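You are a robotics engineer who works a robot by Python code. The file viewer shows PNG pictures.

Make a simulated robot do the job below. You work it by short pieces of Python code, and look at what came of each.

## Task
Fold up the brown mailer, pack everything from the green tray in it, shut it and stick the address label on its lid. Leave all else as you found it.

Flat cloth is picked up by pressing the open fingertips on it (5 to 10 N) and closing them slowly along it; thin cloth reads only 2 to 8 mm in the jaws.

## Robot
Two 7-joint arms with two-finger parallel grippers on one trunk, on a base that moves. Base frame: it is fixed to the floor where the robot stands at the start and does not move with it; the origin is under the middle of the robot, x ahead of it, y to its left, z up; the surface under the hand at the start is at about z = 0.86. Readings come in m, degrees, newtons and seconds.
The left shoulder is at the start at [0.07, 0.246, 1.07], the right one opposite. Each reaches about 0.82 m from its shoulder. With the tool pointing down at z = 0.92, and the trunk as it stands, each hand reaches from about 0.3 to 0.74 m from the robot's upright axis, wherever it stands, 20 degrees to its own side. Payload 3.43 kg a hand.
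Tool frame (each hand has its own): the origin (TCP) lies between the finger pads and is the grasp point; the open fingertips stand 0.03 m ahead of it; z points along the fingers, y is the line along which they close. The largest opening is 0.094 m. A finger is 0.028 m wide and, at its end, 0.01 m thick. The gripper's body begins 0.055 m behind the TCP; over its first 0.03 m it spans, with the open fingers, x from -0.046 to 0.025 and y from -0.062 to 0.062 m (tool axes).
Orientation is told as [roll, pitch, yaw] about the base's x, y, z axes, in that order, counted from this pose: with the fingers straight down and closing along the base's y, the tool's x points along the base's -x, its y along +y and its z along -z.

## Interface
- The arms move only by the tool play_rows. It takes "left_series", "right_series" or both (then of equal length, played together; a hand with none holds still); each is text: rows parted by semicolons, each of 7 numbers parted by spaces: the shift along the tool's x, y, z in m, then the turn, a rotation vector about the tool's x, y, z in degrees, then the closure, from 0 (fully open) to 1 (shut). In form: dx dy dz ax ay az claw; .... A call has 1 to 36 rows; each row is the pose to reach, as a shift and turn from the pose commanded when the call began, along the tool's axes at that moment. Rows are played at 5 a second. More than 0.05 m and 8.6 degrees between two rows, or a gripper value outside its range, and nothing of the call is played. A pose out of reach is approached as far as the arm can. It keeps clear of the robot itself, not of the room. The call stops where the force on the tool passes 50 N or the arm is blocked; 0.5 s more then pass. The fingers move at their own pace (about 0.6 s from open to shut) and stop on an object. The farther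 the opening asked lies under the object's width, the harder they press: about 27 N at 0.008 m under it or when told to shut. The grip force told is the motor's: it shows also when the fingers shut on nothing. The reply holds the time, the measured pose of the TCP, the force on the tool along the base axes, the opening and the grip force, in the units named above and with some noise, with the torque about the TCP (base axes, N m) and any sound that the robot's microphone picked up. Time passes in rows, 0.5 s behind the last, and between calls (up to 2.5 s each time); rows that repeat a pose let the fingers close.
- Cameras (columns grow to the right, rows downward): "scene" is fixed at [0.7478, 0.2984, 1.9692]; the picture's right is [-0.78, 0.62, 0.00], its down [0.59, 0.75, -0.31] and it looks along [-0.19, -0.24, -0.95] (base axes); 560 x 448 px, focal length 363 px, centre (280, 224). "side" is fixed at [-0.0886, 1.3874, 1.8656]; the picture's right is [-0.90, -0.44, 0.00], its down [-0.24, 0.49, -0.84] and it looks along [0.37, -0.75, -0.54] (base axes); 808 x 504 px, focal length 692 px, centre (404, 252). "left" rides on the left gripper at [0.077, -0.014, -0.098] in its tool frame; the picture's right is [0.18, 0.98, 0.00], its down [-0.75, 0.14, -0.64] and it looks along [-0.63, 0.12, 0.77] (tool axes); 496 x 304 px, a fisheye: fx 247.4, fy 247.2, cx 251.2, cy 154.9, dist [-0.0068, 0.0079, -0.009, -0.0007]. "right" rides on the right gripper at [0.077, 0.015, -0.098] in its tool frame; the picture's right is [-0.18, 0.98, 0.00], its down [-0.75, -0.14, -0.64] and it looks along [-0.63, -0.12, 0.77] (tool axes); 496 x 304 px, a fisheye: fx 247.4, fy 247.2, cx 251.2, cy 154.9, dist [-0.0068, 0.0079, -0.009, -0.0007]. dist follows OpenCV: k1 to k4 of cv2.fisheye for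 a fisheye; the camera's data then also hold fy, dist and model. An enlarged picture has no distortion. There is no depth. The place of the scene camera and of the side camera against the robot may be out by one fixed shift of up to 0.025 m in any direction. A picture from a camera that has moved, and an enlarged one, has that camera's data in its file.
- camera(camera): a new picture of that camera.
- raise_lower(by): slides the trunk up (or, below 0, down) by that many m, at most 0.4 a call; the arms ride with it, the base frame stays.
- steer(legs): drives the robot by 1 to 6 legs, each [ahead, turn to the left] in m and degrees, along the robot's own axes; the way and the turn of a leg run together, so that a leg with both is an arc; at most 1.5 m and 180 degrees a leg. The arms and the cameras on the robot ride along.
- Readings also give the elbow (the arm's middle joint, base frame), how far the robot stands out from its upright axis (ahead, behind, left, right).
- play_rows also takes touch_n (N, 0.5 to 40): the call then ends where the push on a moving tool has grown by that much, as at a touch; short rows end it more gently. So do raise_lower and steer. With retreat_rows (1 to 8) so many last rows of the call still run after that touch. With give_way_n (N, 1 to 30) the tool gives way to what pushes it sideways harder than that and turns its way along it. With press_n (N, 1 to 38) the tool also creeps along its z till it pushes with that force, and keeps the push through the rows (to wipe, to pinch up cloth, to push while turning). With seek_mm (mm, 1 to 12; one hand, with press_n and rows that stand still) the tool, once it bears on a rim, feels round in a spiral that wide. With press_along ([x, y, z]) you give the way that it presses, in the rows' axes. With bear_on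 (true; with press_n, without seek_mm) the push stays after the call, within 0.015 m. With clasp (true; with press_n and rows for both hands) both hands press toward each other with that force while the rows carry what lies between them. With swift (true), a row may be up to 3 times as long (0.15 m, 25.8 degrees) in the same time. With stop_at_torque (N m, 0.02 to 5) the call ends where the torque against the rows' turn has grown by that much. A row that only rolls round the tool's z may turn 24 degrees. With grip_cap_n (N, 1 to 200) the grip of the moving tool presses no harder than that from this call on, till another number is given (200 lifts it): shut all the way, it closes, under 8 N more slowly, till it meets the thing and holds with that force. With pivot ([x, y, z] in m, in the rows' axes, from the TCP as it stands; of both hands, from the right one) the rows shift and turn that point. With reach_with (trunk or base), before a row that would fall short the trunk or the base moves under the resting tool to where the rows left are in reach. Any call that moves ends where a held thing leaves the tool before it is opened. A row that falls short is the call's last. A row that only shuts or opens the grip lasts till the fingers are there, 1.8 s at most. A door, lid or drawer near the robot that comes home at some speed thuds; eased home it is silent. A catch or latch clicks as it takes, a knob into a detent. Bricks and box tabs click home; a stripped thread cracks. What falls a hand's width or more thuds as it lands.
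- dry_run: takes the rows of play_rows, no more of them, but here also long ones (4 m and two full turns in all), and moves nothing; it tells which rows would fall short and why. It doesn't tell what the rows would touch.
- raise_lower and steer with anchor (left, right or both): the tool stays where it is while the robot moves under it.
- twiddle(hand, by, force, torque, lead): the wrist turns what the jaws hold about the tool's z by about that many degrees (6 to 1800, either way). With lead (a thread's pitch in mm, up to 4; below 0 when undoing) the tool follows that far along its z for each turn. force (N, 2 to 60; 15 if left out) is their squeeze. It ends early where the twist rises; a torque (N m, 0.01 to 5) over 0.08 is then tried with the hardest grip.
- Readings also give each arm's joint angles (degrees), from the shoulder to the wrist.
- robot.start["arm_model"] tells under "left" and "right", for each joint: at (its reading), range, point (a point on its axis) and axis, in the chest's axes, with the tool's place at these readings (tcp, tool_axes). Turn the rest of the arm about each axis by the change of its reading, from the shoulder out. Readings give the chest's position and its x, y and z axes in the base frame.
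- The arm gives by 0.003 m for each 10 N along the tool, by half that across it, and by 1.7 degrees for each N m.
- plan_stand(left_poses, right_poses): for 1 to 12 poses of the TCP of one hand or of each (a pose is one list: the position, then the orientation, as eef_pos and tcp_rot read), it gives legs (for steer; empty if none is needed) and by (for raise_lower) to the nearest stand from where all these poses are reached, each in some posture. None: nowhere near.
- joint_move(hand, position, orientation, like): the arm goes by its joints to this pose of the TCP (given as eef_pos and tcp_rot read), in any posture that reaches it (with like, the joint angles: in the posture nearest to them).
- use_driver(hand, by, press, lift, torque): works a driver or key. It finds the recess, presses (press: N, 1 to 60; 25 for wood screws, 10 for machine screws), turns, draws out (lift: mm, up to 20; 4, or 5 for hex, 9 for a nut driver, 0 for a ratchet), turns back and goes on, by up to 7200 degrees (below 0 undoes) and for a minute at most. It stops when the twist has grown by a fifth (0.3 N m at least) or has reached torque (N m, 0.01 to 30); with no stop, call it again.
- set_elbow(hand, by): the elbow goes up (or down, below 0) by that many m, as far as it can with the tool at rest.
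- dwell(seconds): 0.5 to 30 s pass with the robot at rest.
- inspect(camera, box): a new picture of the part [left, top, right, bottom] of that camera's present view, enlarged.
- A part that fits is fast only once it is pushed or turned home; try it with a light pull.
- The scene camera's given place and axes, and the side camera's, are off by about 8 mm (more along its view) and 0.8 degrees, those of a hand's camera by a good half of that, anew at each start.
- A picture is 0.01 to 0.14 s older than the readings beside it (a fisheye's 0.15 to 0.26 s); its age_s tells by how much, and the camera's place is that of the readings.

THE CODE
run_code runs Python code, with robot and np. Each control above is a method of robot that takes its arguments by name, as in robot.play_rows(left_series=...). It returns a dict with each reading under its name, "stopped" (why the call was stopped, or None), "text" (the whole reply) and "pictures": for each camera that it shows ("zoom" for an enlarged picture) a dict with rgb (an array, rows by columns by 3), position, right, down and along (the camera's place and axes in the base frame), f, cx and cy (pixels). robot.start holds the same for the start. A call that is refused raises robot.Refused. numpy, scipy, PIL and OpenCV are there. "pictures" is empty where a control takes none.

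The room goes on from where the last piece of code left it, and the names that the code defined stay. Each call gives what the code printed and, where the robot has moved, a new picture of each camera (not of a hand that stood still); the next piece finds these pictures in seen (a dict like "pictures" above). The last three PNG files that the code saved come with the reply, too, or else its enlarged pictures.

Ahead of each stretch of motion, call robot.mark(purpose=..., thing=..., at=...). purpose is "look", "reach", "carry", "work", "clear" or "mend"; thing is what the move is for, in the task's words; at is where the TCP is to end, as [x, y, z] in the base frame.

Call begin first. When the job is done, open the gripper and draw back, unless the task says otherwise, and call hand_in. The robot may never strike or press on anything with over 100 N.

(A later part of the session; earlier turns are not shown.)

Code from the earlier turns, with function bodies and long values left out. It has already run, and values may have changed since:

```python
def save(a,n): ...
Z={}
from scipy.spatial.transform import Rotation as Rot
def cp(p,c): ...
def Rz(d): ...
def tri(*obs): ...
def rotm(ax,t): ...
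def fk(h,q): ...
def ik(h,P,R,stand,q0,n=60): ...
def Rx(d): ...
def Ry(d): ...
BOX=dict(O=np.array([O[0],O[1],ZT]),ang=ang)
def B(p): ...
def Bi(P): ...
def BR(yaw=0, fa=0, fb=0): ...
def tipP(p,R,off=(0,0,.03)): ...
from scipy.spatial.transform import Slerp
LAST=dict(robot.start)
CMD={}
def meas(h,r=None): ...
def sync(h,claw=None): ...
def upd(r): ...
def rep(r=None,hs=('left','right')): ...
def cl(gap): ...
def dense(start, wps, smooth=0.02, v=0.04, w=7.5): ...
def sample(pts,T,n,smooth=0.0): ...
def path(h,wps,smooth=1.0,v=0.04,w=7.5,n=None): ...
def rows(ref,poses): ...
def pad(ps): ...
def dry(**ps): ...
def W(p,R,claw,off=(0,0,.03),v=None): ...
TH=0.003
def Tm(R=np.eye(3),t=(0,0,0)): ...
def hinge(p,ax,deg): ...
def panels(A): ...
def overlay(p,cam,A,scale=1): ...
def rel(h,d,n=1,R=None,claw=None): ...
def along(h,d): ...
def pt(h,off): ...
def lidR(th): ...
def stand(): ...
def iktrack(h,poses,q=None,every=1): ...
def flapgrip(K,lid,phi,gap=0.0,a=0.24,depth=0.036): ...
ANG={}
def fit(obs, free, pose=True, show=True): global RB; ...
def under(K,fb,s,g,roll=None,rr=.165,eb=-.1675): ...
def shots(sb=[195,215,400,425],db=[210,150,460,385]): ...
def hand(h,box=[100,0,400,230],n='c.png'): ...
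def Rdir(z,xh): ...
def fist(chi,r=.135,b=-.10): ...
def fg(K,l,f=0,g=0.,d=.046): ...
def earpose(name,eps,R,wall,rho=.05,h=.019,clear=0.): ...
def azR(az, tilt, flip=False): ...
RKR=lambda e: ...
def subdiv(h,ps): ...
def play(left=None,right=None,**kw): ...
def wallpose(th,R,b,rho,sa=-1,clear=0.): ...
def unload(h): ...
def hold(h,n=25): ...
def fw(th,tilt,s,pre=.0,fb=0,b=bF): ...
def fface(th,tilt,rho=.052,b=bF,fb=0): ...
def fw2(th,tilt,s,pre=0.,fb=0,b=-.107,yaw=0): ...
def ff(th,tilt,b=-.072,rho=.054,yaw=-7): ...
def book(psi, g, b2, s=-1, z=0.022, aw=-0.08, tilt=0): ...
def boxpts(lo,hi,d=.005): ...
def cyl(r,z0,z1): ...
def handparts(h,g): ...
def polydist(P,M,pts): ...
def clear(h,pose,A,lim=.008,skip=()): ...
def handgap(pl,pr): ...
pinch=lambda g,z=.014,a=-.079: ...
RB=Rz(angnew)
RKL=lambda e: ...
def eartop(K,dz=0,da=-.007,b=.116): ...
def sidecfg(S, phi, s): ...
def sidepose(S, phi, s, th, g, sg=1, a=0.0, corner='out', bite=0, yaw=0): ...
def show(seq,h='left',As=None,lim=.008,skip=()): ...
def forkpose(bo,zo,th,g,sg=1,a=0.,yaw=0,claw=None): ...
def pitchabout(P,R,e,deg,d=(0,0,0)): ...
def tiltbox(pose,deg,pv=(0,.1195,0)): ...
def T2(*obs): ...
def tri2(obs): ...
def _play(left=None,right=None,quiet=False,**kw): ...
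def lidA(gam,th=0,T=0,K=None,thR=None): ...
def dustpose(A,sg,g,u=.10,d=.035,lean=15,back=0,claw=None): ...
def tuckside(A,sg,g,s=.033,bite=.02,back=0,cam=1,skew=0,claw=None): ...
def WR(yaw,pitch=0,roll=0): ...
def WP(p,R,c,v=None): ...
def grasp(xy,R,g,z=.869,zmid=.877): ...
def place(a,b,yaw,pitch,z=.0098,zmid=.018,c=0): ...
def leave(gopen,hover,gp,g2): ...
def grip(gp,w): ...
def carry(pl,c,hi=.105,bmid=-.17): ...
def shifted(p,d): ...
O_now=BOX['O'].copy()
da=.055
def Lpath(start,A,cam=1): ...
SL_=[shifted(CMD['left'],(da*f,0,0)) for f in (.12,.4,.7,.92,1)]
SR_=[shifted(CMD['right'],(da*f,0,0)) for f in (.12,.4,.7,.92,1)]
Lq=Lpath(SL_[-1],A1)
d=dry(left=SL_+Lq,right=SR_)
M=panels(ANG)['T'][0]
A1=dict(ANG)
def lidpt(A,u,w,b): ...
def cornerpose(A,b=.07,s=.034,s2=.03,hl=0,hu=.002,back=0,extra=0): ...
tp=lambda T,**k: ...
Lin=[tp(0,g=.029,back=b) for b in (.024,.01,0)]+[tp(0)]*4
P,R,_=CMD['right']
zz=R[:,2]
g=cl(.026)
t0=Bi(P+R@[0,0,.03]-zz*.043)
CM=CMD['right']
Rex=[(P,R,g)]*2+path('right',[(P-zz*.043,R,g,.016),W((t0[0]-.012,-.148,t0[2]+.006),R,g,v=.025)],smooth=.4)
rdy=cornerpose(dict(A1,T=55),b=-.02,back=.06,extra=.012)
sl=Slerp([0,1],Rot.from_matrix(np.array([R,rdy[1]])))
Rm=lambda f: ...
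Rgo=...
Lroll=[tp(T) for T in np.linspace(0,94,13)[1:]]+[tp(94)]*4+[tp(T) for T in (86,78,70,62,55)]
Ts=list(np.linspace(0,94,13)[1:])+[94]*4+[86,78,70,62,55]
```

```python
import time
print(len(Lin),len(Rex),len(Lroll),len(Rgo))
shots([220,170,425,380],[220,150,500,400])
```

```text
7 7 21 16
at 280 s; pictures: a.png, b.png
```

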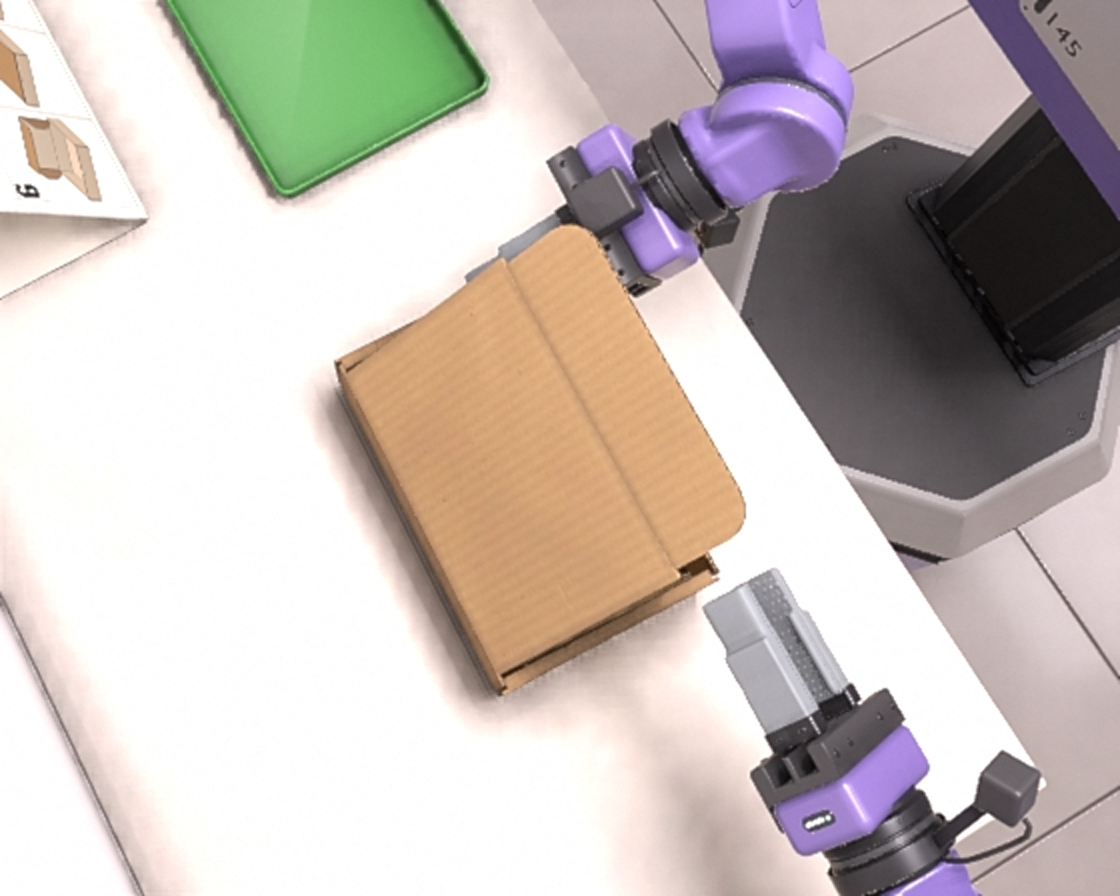

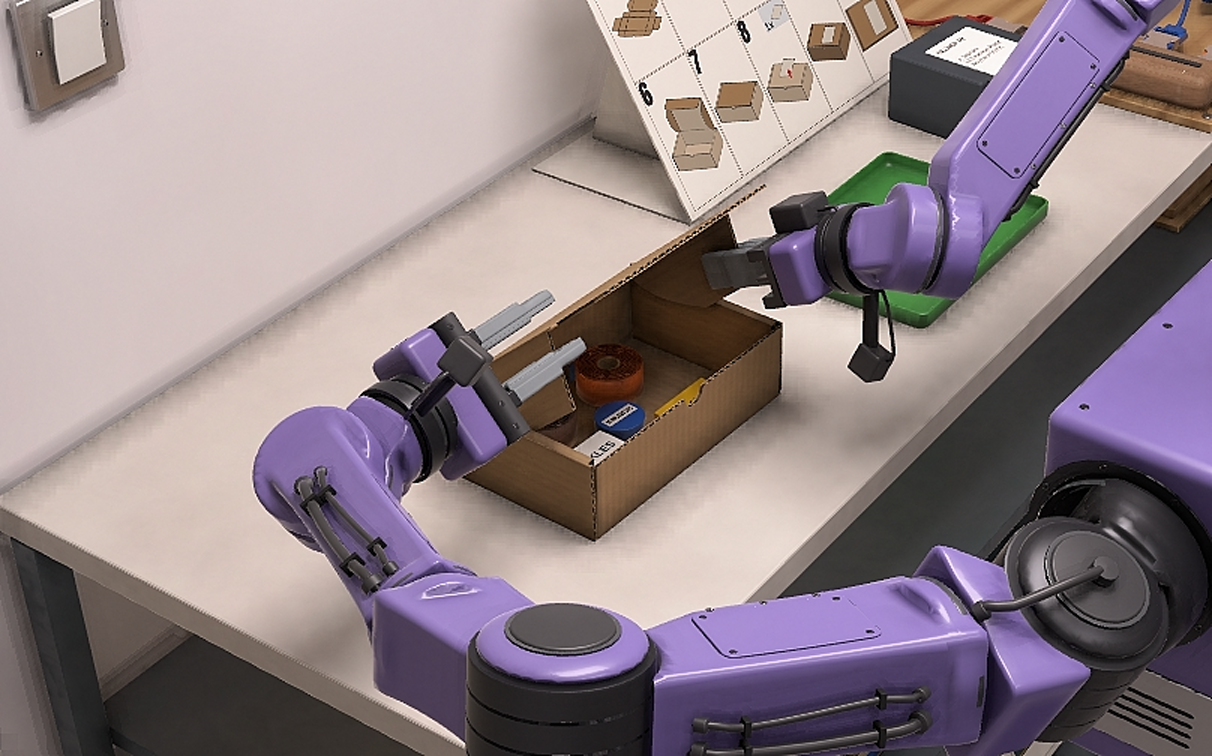

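```python
show(Lin,'left'); print(); show(Rex,'right'); print()
show(Lroll,'left',skip=('T',)); print(); show(Rgo,'right',skip=('T',))
save(overlay(Z['a'],'scene',ANG,2),'a.png'); save(overlay(Z['b'],'side',ANG,1.5),'b.png')
hand('left',[100,0,400,230])
```

```text
0 [-0.0613  0.111   0.1922] z [-0. -1.  0.] g0.029 
1 [-0.0613  0.097   0.1922] z [-0. -1.  0.] g0.029 
2 [-0.0613  0.087   0.1922] z [-0. -1.  0.] g0.029 
3 [-0.0613  0.087   0.1922] z [-0. -1.  0.] g0.000 tip+/T 0, tip-/T 0
4 [-0.0613  0.087   0.1922] z [-0. -1.  0.] g0.000 tip+/T 0, tip-/T 0
5 [-0.0613  0.087   0.1922] z [-0. -1.  0.] g0.000 tip+/T 0, tip-/T 0
6 [-0.0613  0.087   0.1922] z [-0. -1.  0.] g0.000 tip+/T 0, tip-/T 0

0 [-0.024  -0.1083  0.1097] z [ 0.9  -0.01 -0.44] g0.026 
1 [-0.024  -0.1083  0.1097] z [ 0.9  -0.01 -0.44] g0.026 
2 [-0.0366 -0.1081  0.1159] z [ 0.9  -0.01 -0.44] g0.026 
3 [-0.0492 -0.108   0.122 ] z [ 0.9  -0.01 -0.44] g0.026 
4 [-0.0612 -0.1099  0.1279] z [ 0.9  -0.01 -0.44] g0.026 
5 [-0.0685 -0.1272  0.1315] z [ 0.9  -0.01 -0.44] g0.026 
6 [-0.0747 -0.148   0.1346] z [ 0.9  -0.01 -0.44] g0.026 

0 [-0.064   0.087   0.1888] z [-0. -1.  0.] g0.000 
1 [-0.0662  0.087   0.185 ] z [-0. -1.  0.] g0.000 
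2 [-0.0678  0.087   0.181 ] z [-0. -1.  0.] g0.000 
3 [-0.0689  0.087   0.1768] z [-0. -1.  0.] g0.000 
4 [-0.0695  0.087   0.1724] z [-0. -1.  0.] g0.000 
5 [-0.0694  0.087   0.168 ] z [-0. -1.  0.] g0.000 
6 [-0.0687  0.087   0.1637] z [-0. -1.  0.] g0.000 
7 [-0.0674  0.087   0.1595] z [-0. -1.  0.] g0.000 
8 [-0.0656  0.087   0.1556] z [-0. -1.  0.] g0.000 fin+/dL 6
9 [-0.0633  0.087   0.1519] z [-0. -1.  0.] g0.000 tip+/dL 6, fin+/dL 4
10 [-0.0605  0.087   0.1485] z [-0. -1.  0.] g0.000 tip+/dL 4, fin+/dL 3
11 [-0.0572  0.087   0.1456] z [-0. -1.  0.] g0.000 tip+/dL 1, fin+/dL 3
12 [-0.0572  0.087   0.1456] z [-0. -1.  0.] g0.000 tip+/dL 1, fin+/dL 3
13 [-0.0572  0.087   0.1456] z [-0. -1.  0.] g0.000 tip+/dL 1, fin+/dL 3
14 [-0.0572  0.087   0.1456] z [-0. -1.  0.] g0.000 tip+/dL 1, fin+/dL 3
15 [-0.0572  0.087   0.1456] z [-0. -1.  0.] g0.000 tip+/dL 1, fin+/dL 3
16 [-0.0605  0.087   0.1486] z [-0. -1.  0.] g0.000 tip+/dL 4, fin+/dL 3
17 [-0.0634  0.087   0.152 ] z [-0. -1.  0.] g0.000 tip+/dL 6, fin+/dL 4
18 [-0.0658  0.087   0.1558] z [-0. -1.  0.] g0.000 fin+/dL 6
19 [-0.0676  0.087   0.1599] z [-0. -1.  0.] g0.000 
20 [-0.0687  0.087   0.1636] z [-0. -1.  0.] g0.000 

0 [-0.0742 -0.1501  0.144 ] z [ 0.87  0.05 -0.5 ] g0.026 
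1 [-0.074  -0.1524  0.1535] z [ 0.83  0.11 -0.55] g0.026 
2 [-0.074  -0.1549  0.1629] z [ 0.78  0.16 -0.61] g0.026 
3 [-0.0743 -0.1576  0.1724] z [ 0.72  0.2  -0.66] g0.026 
4 [-0.0743 -0.159   0.182 ] z [ 0.66  0.23 -0.72] g0.027 
5 [-0.0735 -0.1572  0.1918] z [ 0.59  0.26 -0.77] g0.031 
6 [-0.0727 -0.1552  0.2017] z [ 0.51  0.27 -0.82] g0.034 
7 [-0.0719 -0.1535  0.2117] z [ 0.43  0.28 -0.86] g0.038 
8 [-0.0713 -0.1521  0.2219] z [ 0.35  0.28 -0.9 ] g0.042 
9 [-0.0707 -0.151   0.2323] z [ 0.27  0.26 -0.93] g0.046 
10 [-0.0698 -0.149   0.242 ] z [ 0.18  0.24 -0.95] g0.049 
11 [-0.0668 -0.1396  0.2463] z [ 0.1   0.21 -0.97] g0.053 
12 [-0.0628 -0.1269  0.2482] z [ 0.02  0.17 -0.99] g0.058 
13 [-0.0587 -0.1144  0.2502] z [-0.06  0.12 -0.99] g0.062 
14 [-0.0544 -0.1021  0.2525] z [-0.13  0.06 -0.99] g0.066 
15 [-0.05  -0.09   0.255] z [-0.19 -0.   -0.98] g0.070
at 280 s; pictures: a.png, b.png, c.png
```

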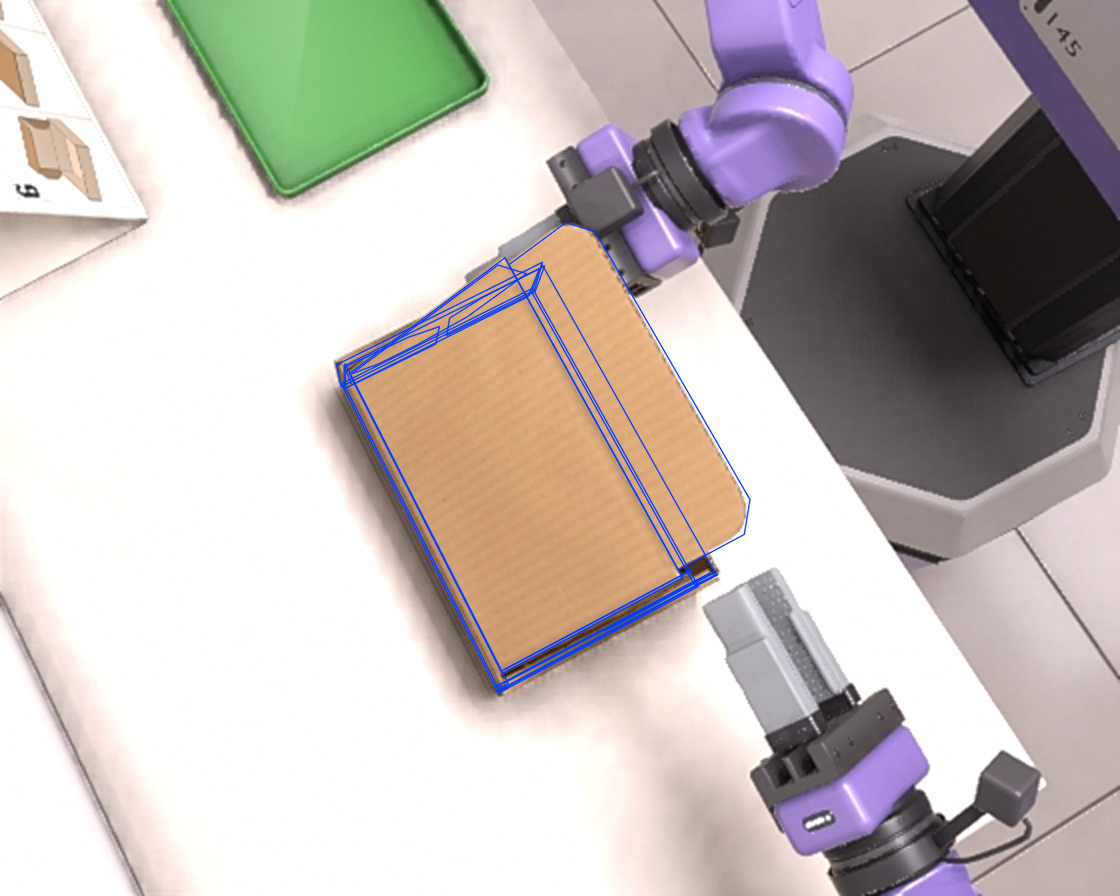

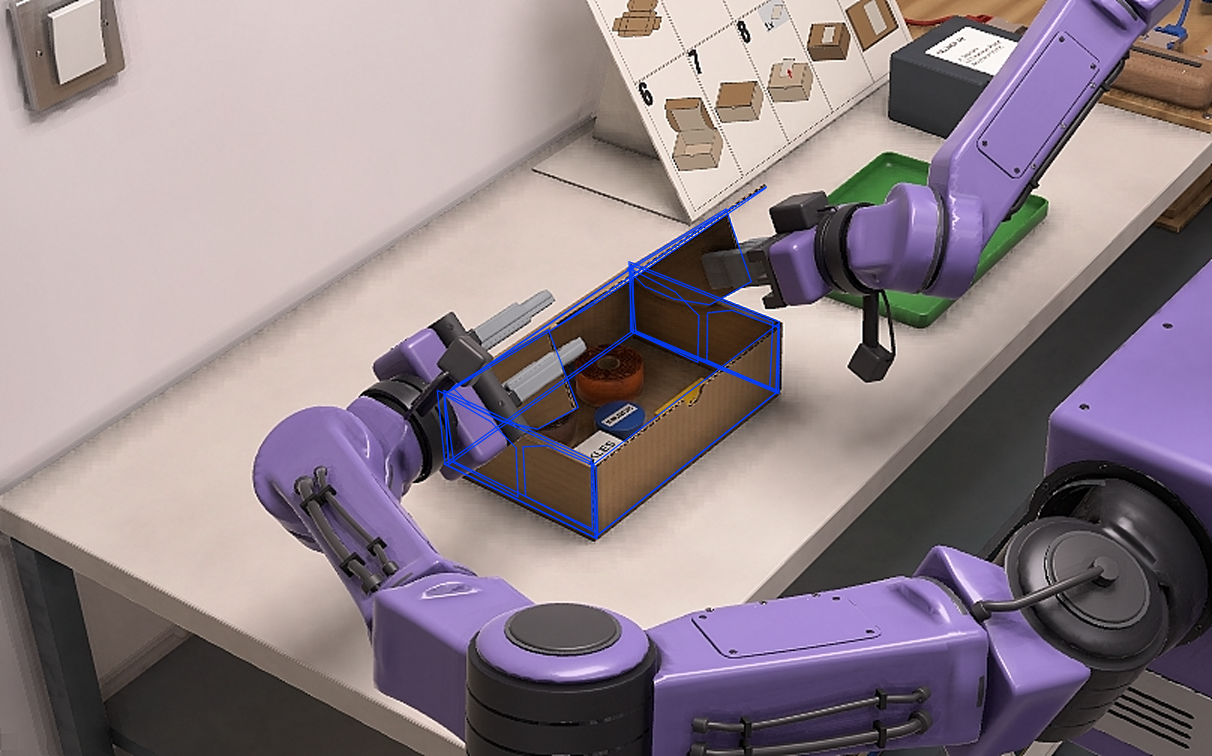

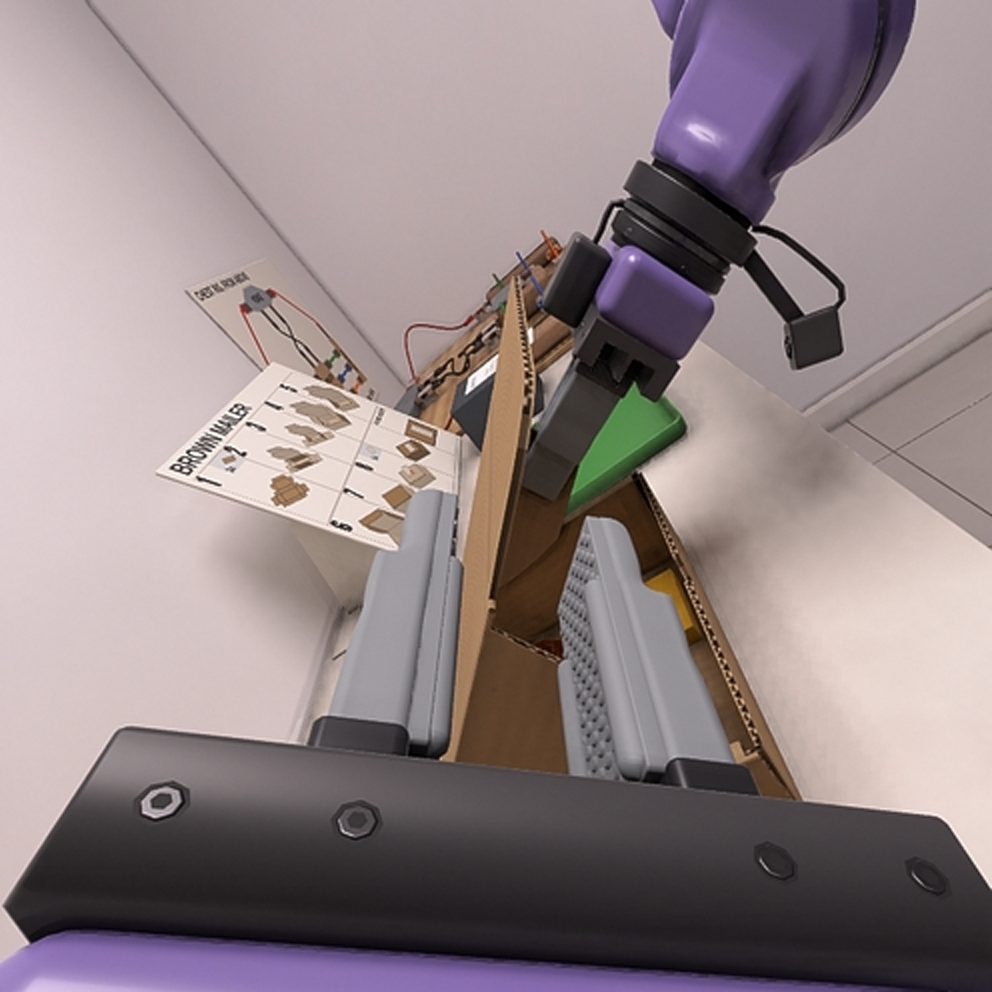

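```python
robot.mark(purpose='reach',thing='tuck flap of the brown mailer',at=list(map(float,Lin[-1][0])))
r=play(left=Lin,grip_cap_n=200)
rep(r)
```

```text
t 282.2 stopped None
  left tcp [0.5687 0.3359 1.0521] tip(box) [-0.0614  0.0867  0.1922] F(box) [-0.2  1.7 -0.5] gap 0.0017 grip 27.1 q [113  60  58  98  37 -68  45]
  > left joints allow a turn about the tool's z of: [250.0, -140.0]
  > stops so far: 1, the hardest at 51 N
t 282.2 stopped None
  left tcp [0.5687 0.3359 1.0521] tip(box) [-0.0614  0.0867  0.1922] F(box) [-0.2  1.7 -0.5] gap 0.0017 grip 27.1 q [113  60  58  98  37 -68  45]
  right tcp [0.5392 0.1134 0.983 ] tip(box) [-0.022  -0.1079  0.1099] F(box) [-0.5  0.1  2.9] gap 0.007 grip 16.0 q [ 135   25   49  127 -114  -80  146]
  > left joints allow a turn about the tool's z of: [250.0, -140.0]
  > stops so far: 1, the hardest at 51 N
at 282 s; pictures: scene, left, side
```

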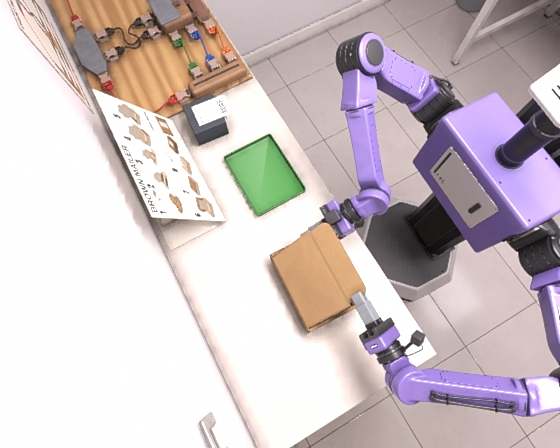

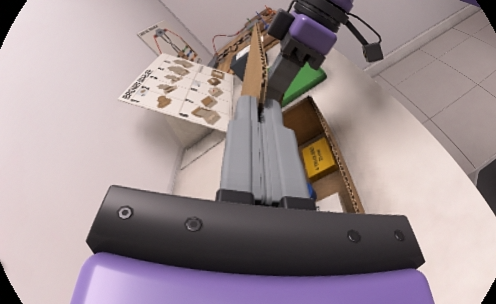

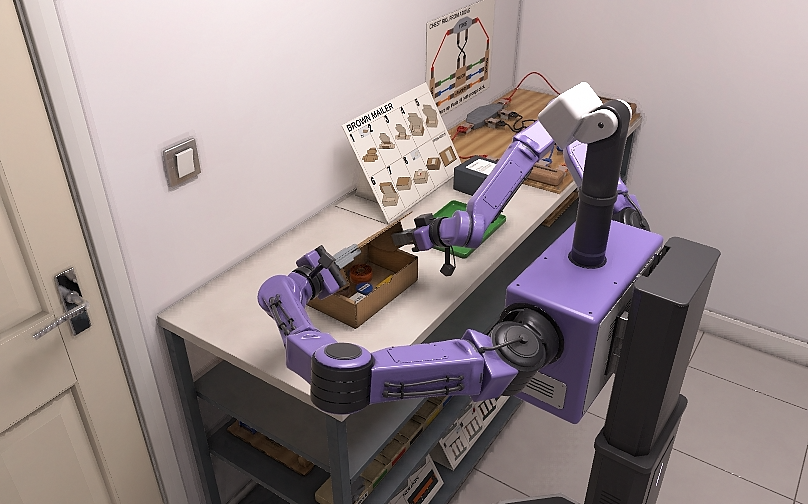

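```python
shots([270,210,400,340],[280,190,440,320]); hand('left',[170,0,350,200])
```

```text
at 282 s; pictures: a.png, b.png, c.png
```

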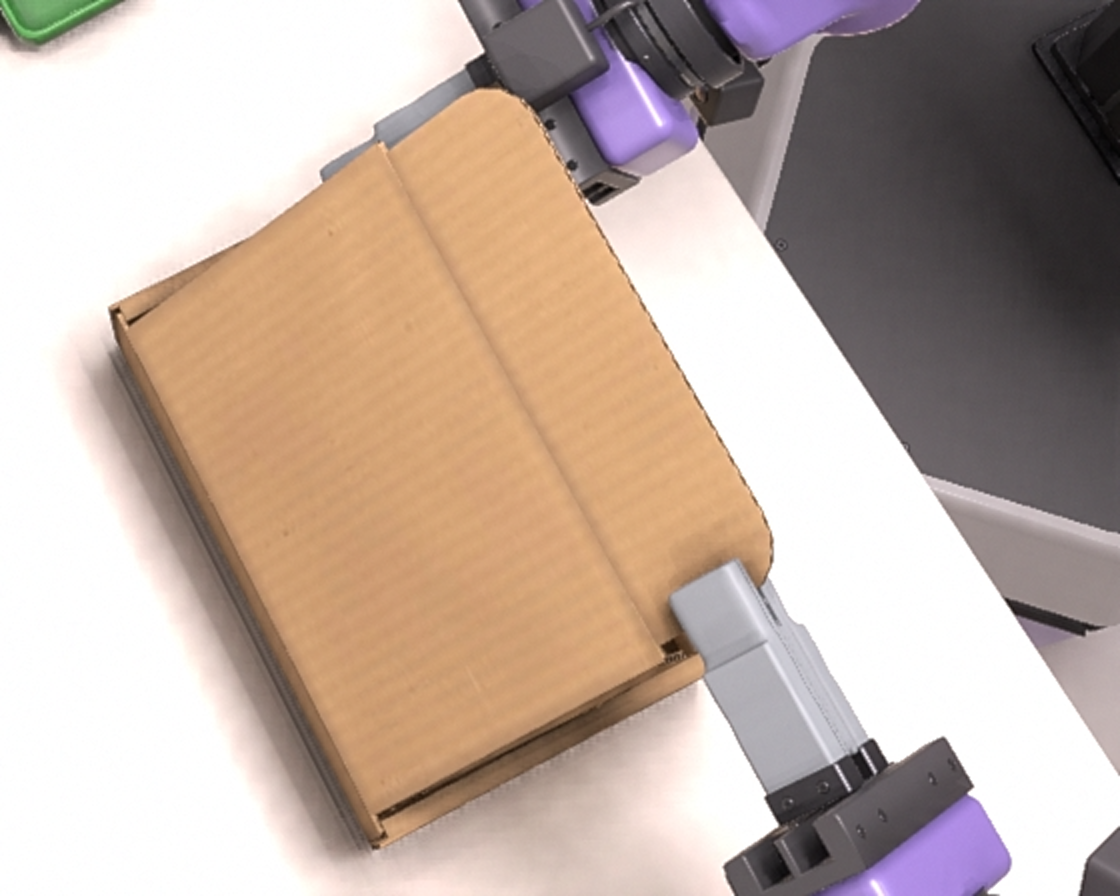

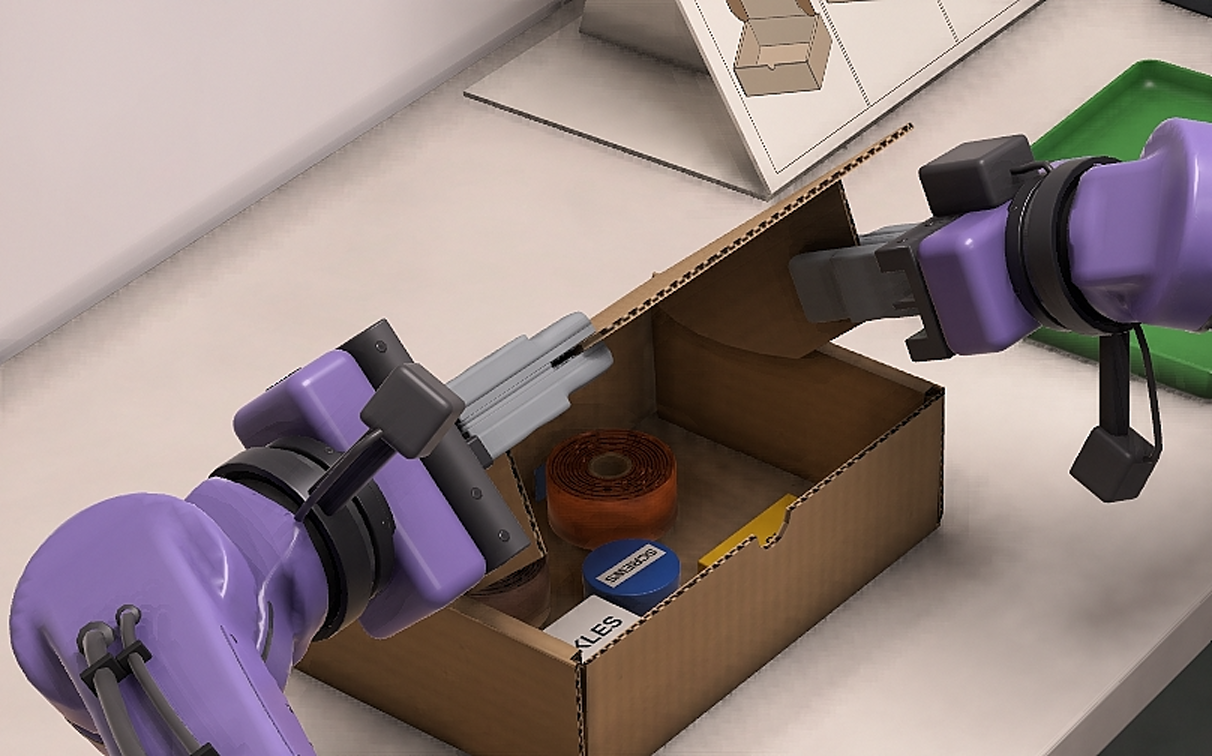

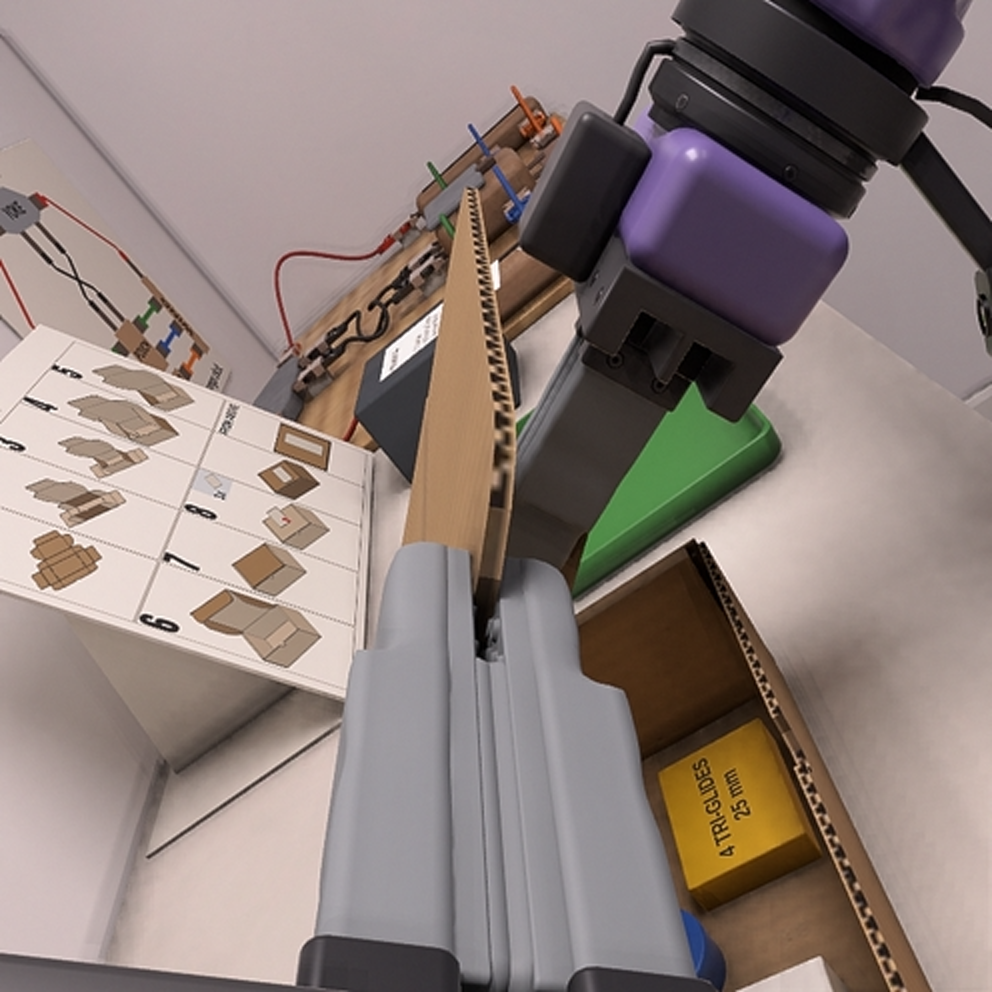

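```python
robot.mark(purpose='clear',thing='right dust flap of the brown mailer',at=list(map(float,Rex[-1][0])))
r=play(right=Rex,grip_cap_n=200)
rep(r)
ok = (r['stopped'] is None) and np.linalg.norm(r['left_ft_force'])<6
if ok:
    robot.mark(purpose='work',thing='tuck flap of the brown mailer',at=list(map(float,Lroll[13][0])))
    r=play(left=Lroll[:14],right=Rgo[:14])
shots([250,190,420,360],[260,170,460,340]); hand('left',[100,0,400,230])
```

```text
t 284.3 stopped None
  right tcp [0.48   0.0846 1.0077] tip(box) [-0.0748 -0.1471  0.1346] F(box) [-0.6 -1.   0.3] gap 0.0256 grip 0.1 q [ 145   36   46  141 -112  -82  144]
  > right joints allow a turn about the tool's z of: [30.0, -330.0]
  > stops so far: 1, the hardest at 51 N
t 284.3 stopped None
  left tcp [0.5686 0.3364 1.0536] tip(box) [-0.0617  0.0872  0.1936] F(box) [ 0.2 -0.3  2. ] gap 0.0017 grip 27.0 q [113  60  58  97  37 -68  45]
  right tcp [0.48   0.0846 1.0077] tip(box) [-0.0748 -0.1471  0.1346] F(box) [-0.6 -1.   0.3] gap 0.0256 grip 0.1 q [ 145   36   46  141 -112  -82  144]
  > right joints allow a turn about the tool's z of: [30.0, -330.0]
  > stops so far: 1, the hardest at 51 N
t 288.3 stopped None
  left tcp [0.5726 0.336  1.0082] tip(box) [-0.0577  0.0875  0.1481] F(box) [ 0.1 -0.6  0.8] gap 0.0017 grip 27.4 q [ 96  61  72  95  28 -68 -48]
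  right tcp [0.5301 0.1054 1.1397] tip(box) [-0.058  -0.1133  0.25  ] F(box) [-0.4 -0.6  0.4] gap 0.0615 grip 0.1 q [ 136   21   63   71   -2 -116    4]
  > left joints allow a turn about the tool's z of: [150.0, -240.0]
  > right joints allow a turn about the tool's z of: [210.0, -220.0]
  > stops so far: 1, the hardest at 51 N
at 288 s; pictures: scene, right, left, side, a.png, b.png, c.png
```

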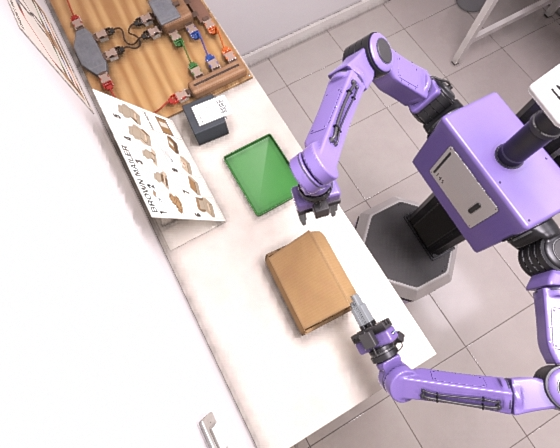

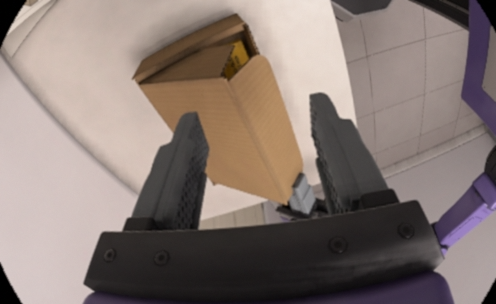

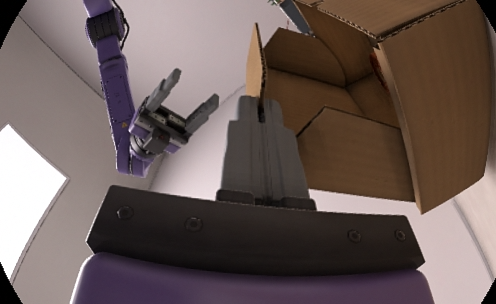

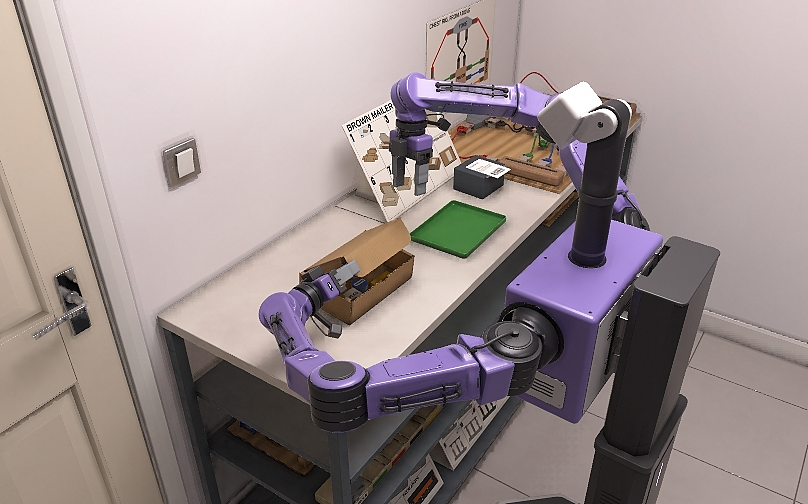

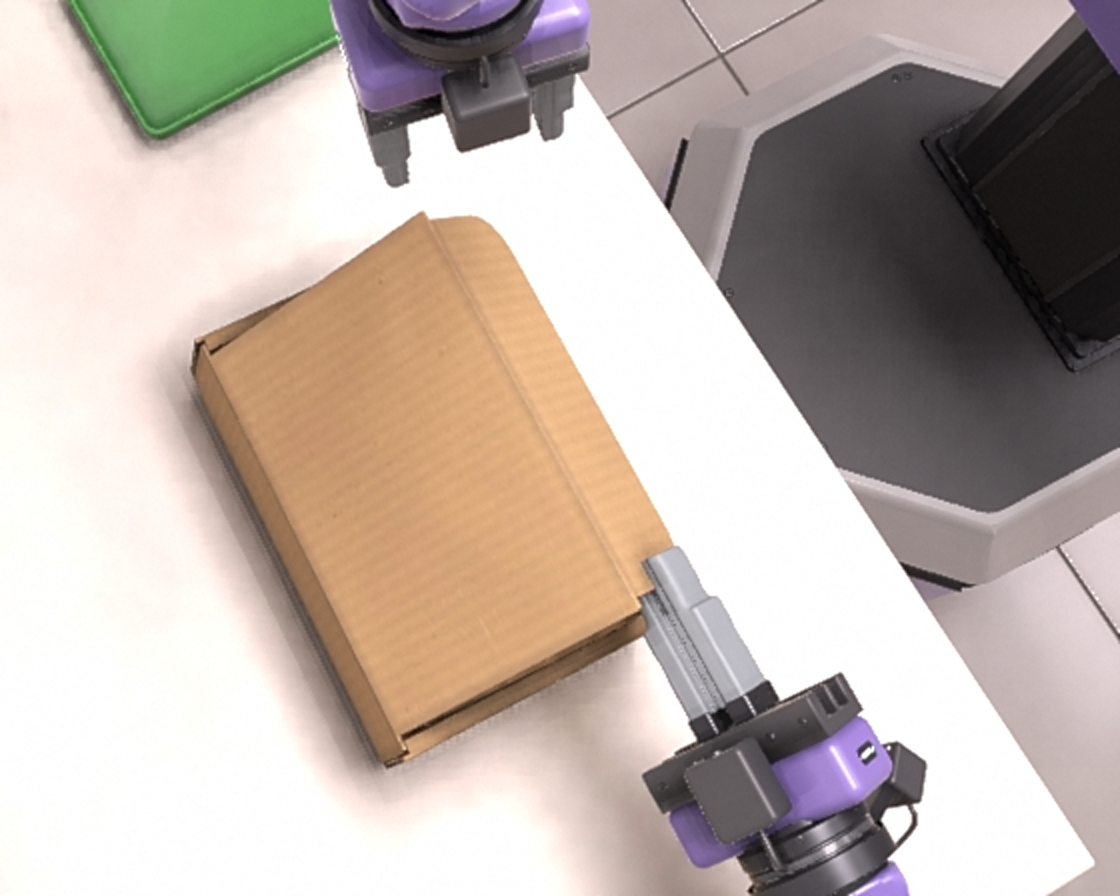

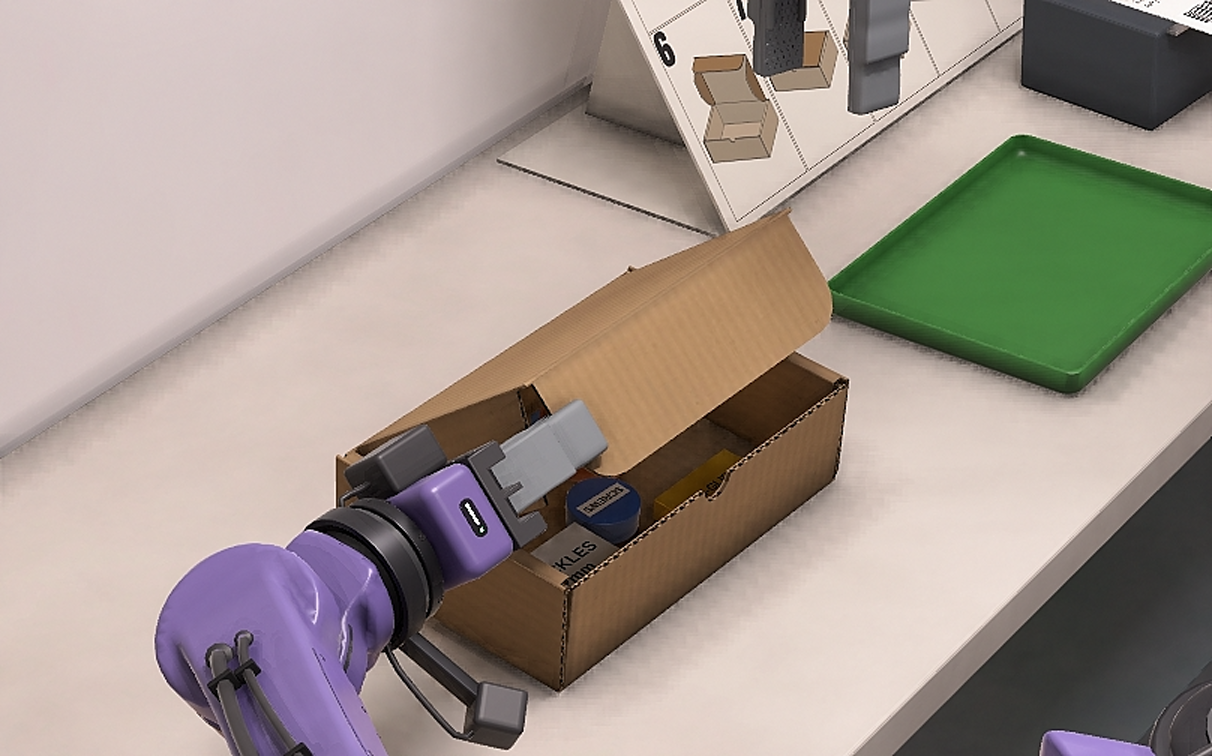

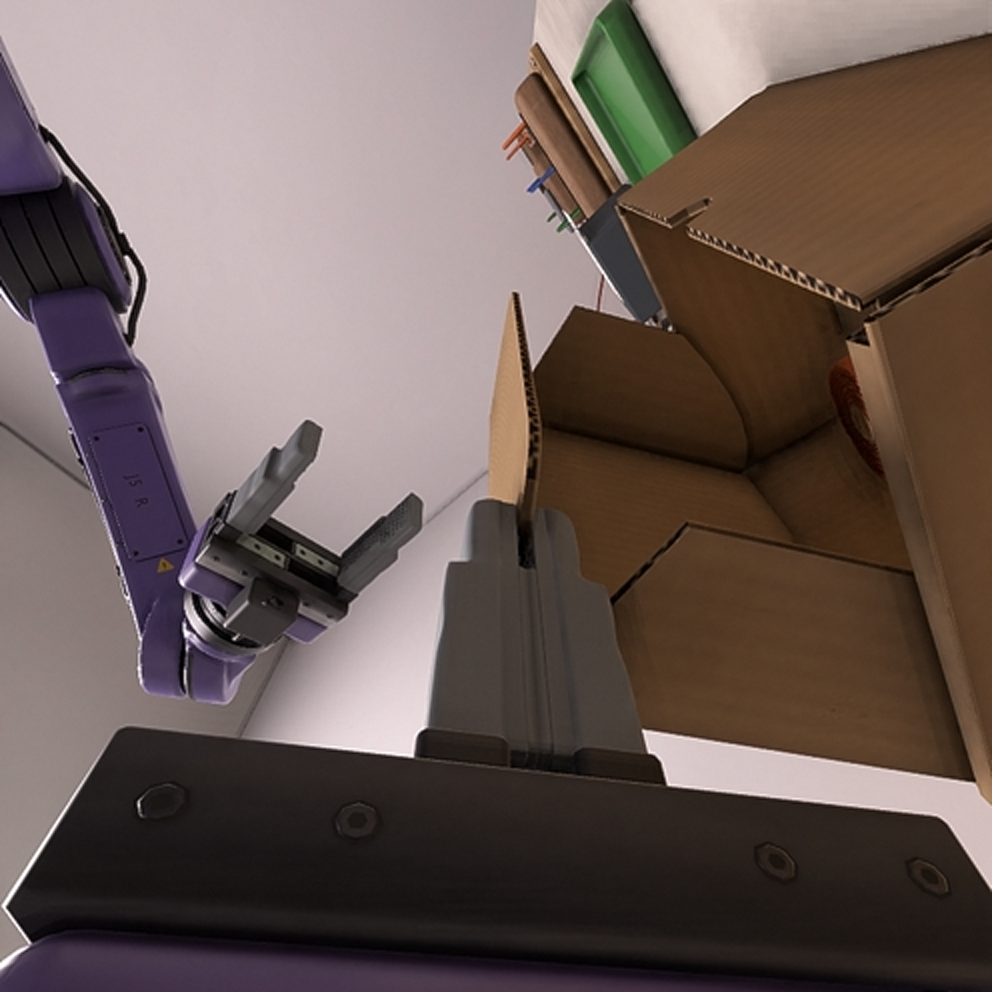

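```python
A=dict(A1,T=94)
save(overlay(Z['a'],'scene',A,2),'a.png'); save(overlay(Z['b'],'side',A,1.5),'b.png')
hand('right',[100,0,400,230])
print(LAST['left_ft_force'], [ (k,LAST[k]) for k in LAST if 'torque' in k])
```

```text
[0.0, -0.6, 0.8] [('left_wrist_torque', [0.23, 0.13, 0.0]), ('right_wrist_torque', [0.0, -0.01, -0.02])]
at 288 s; pictures: a.png, b.png, c.png
```

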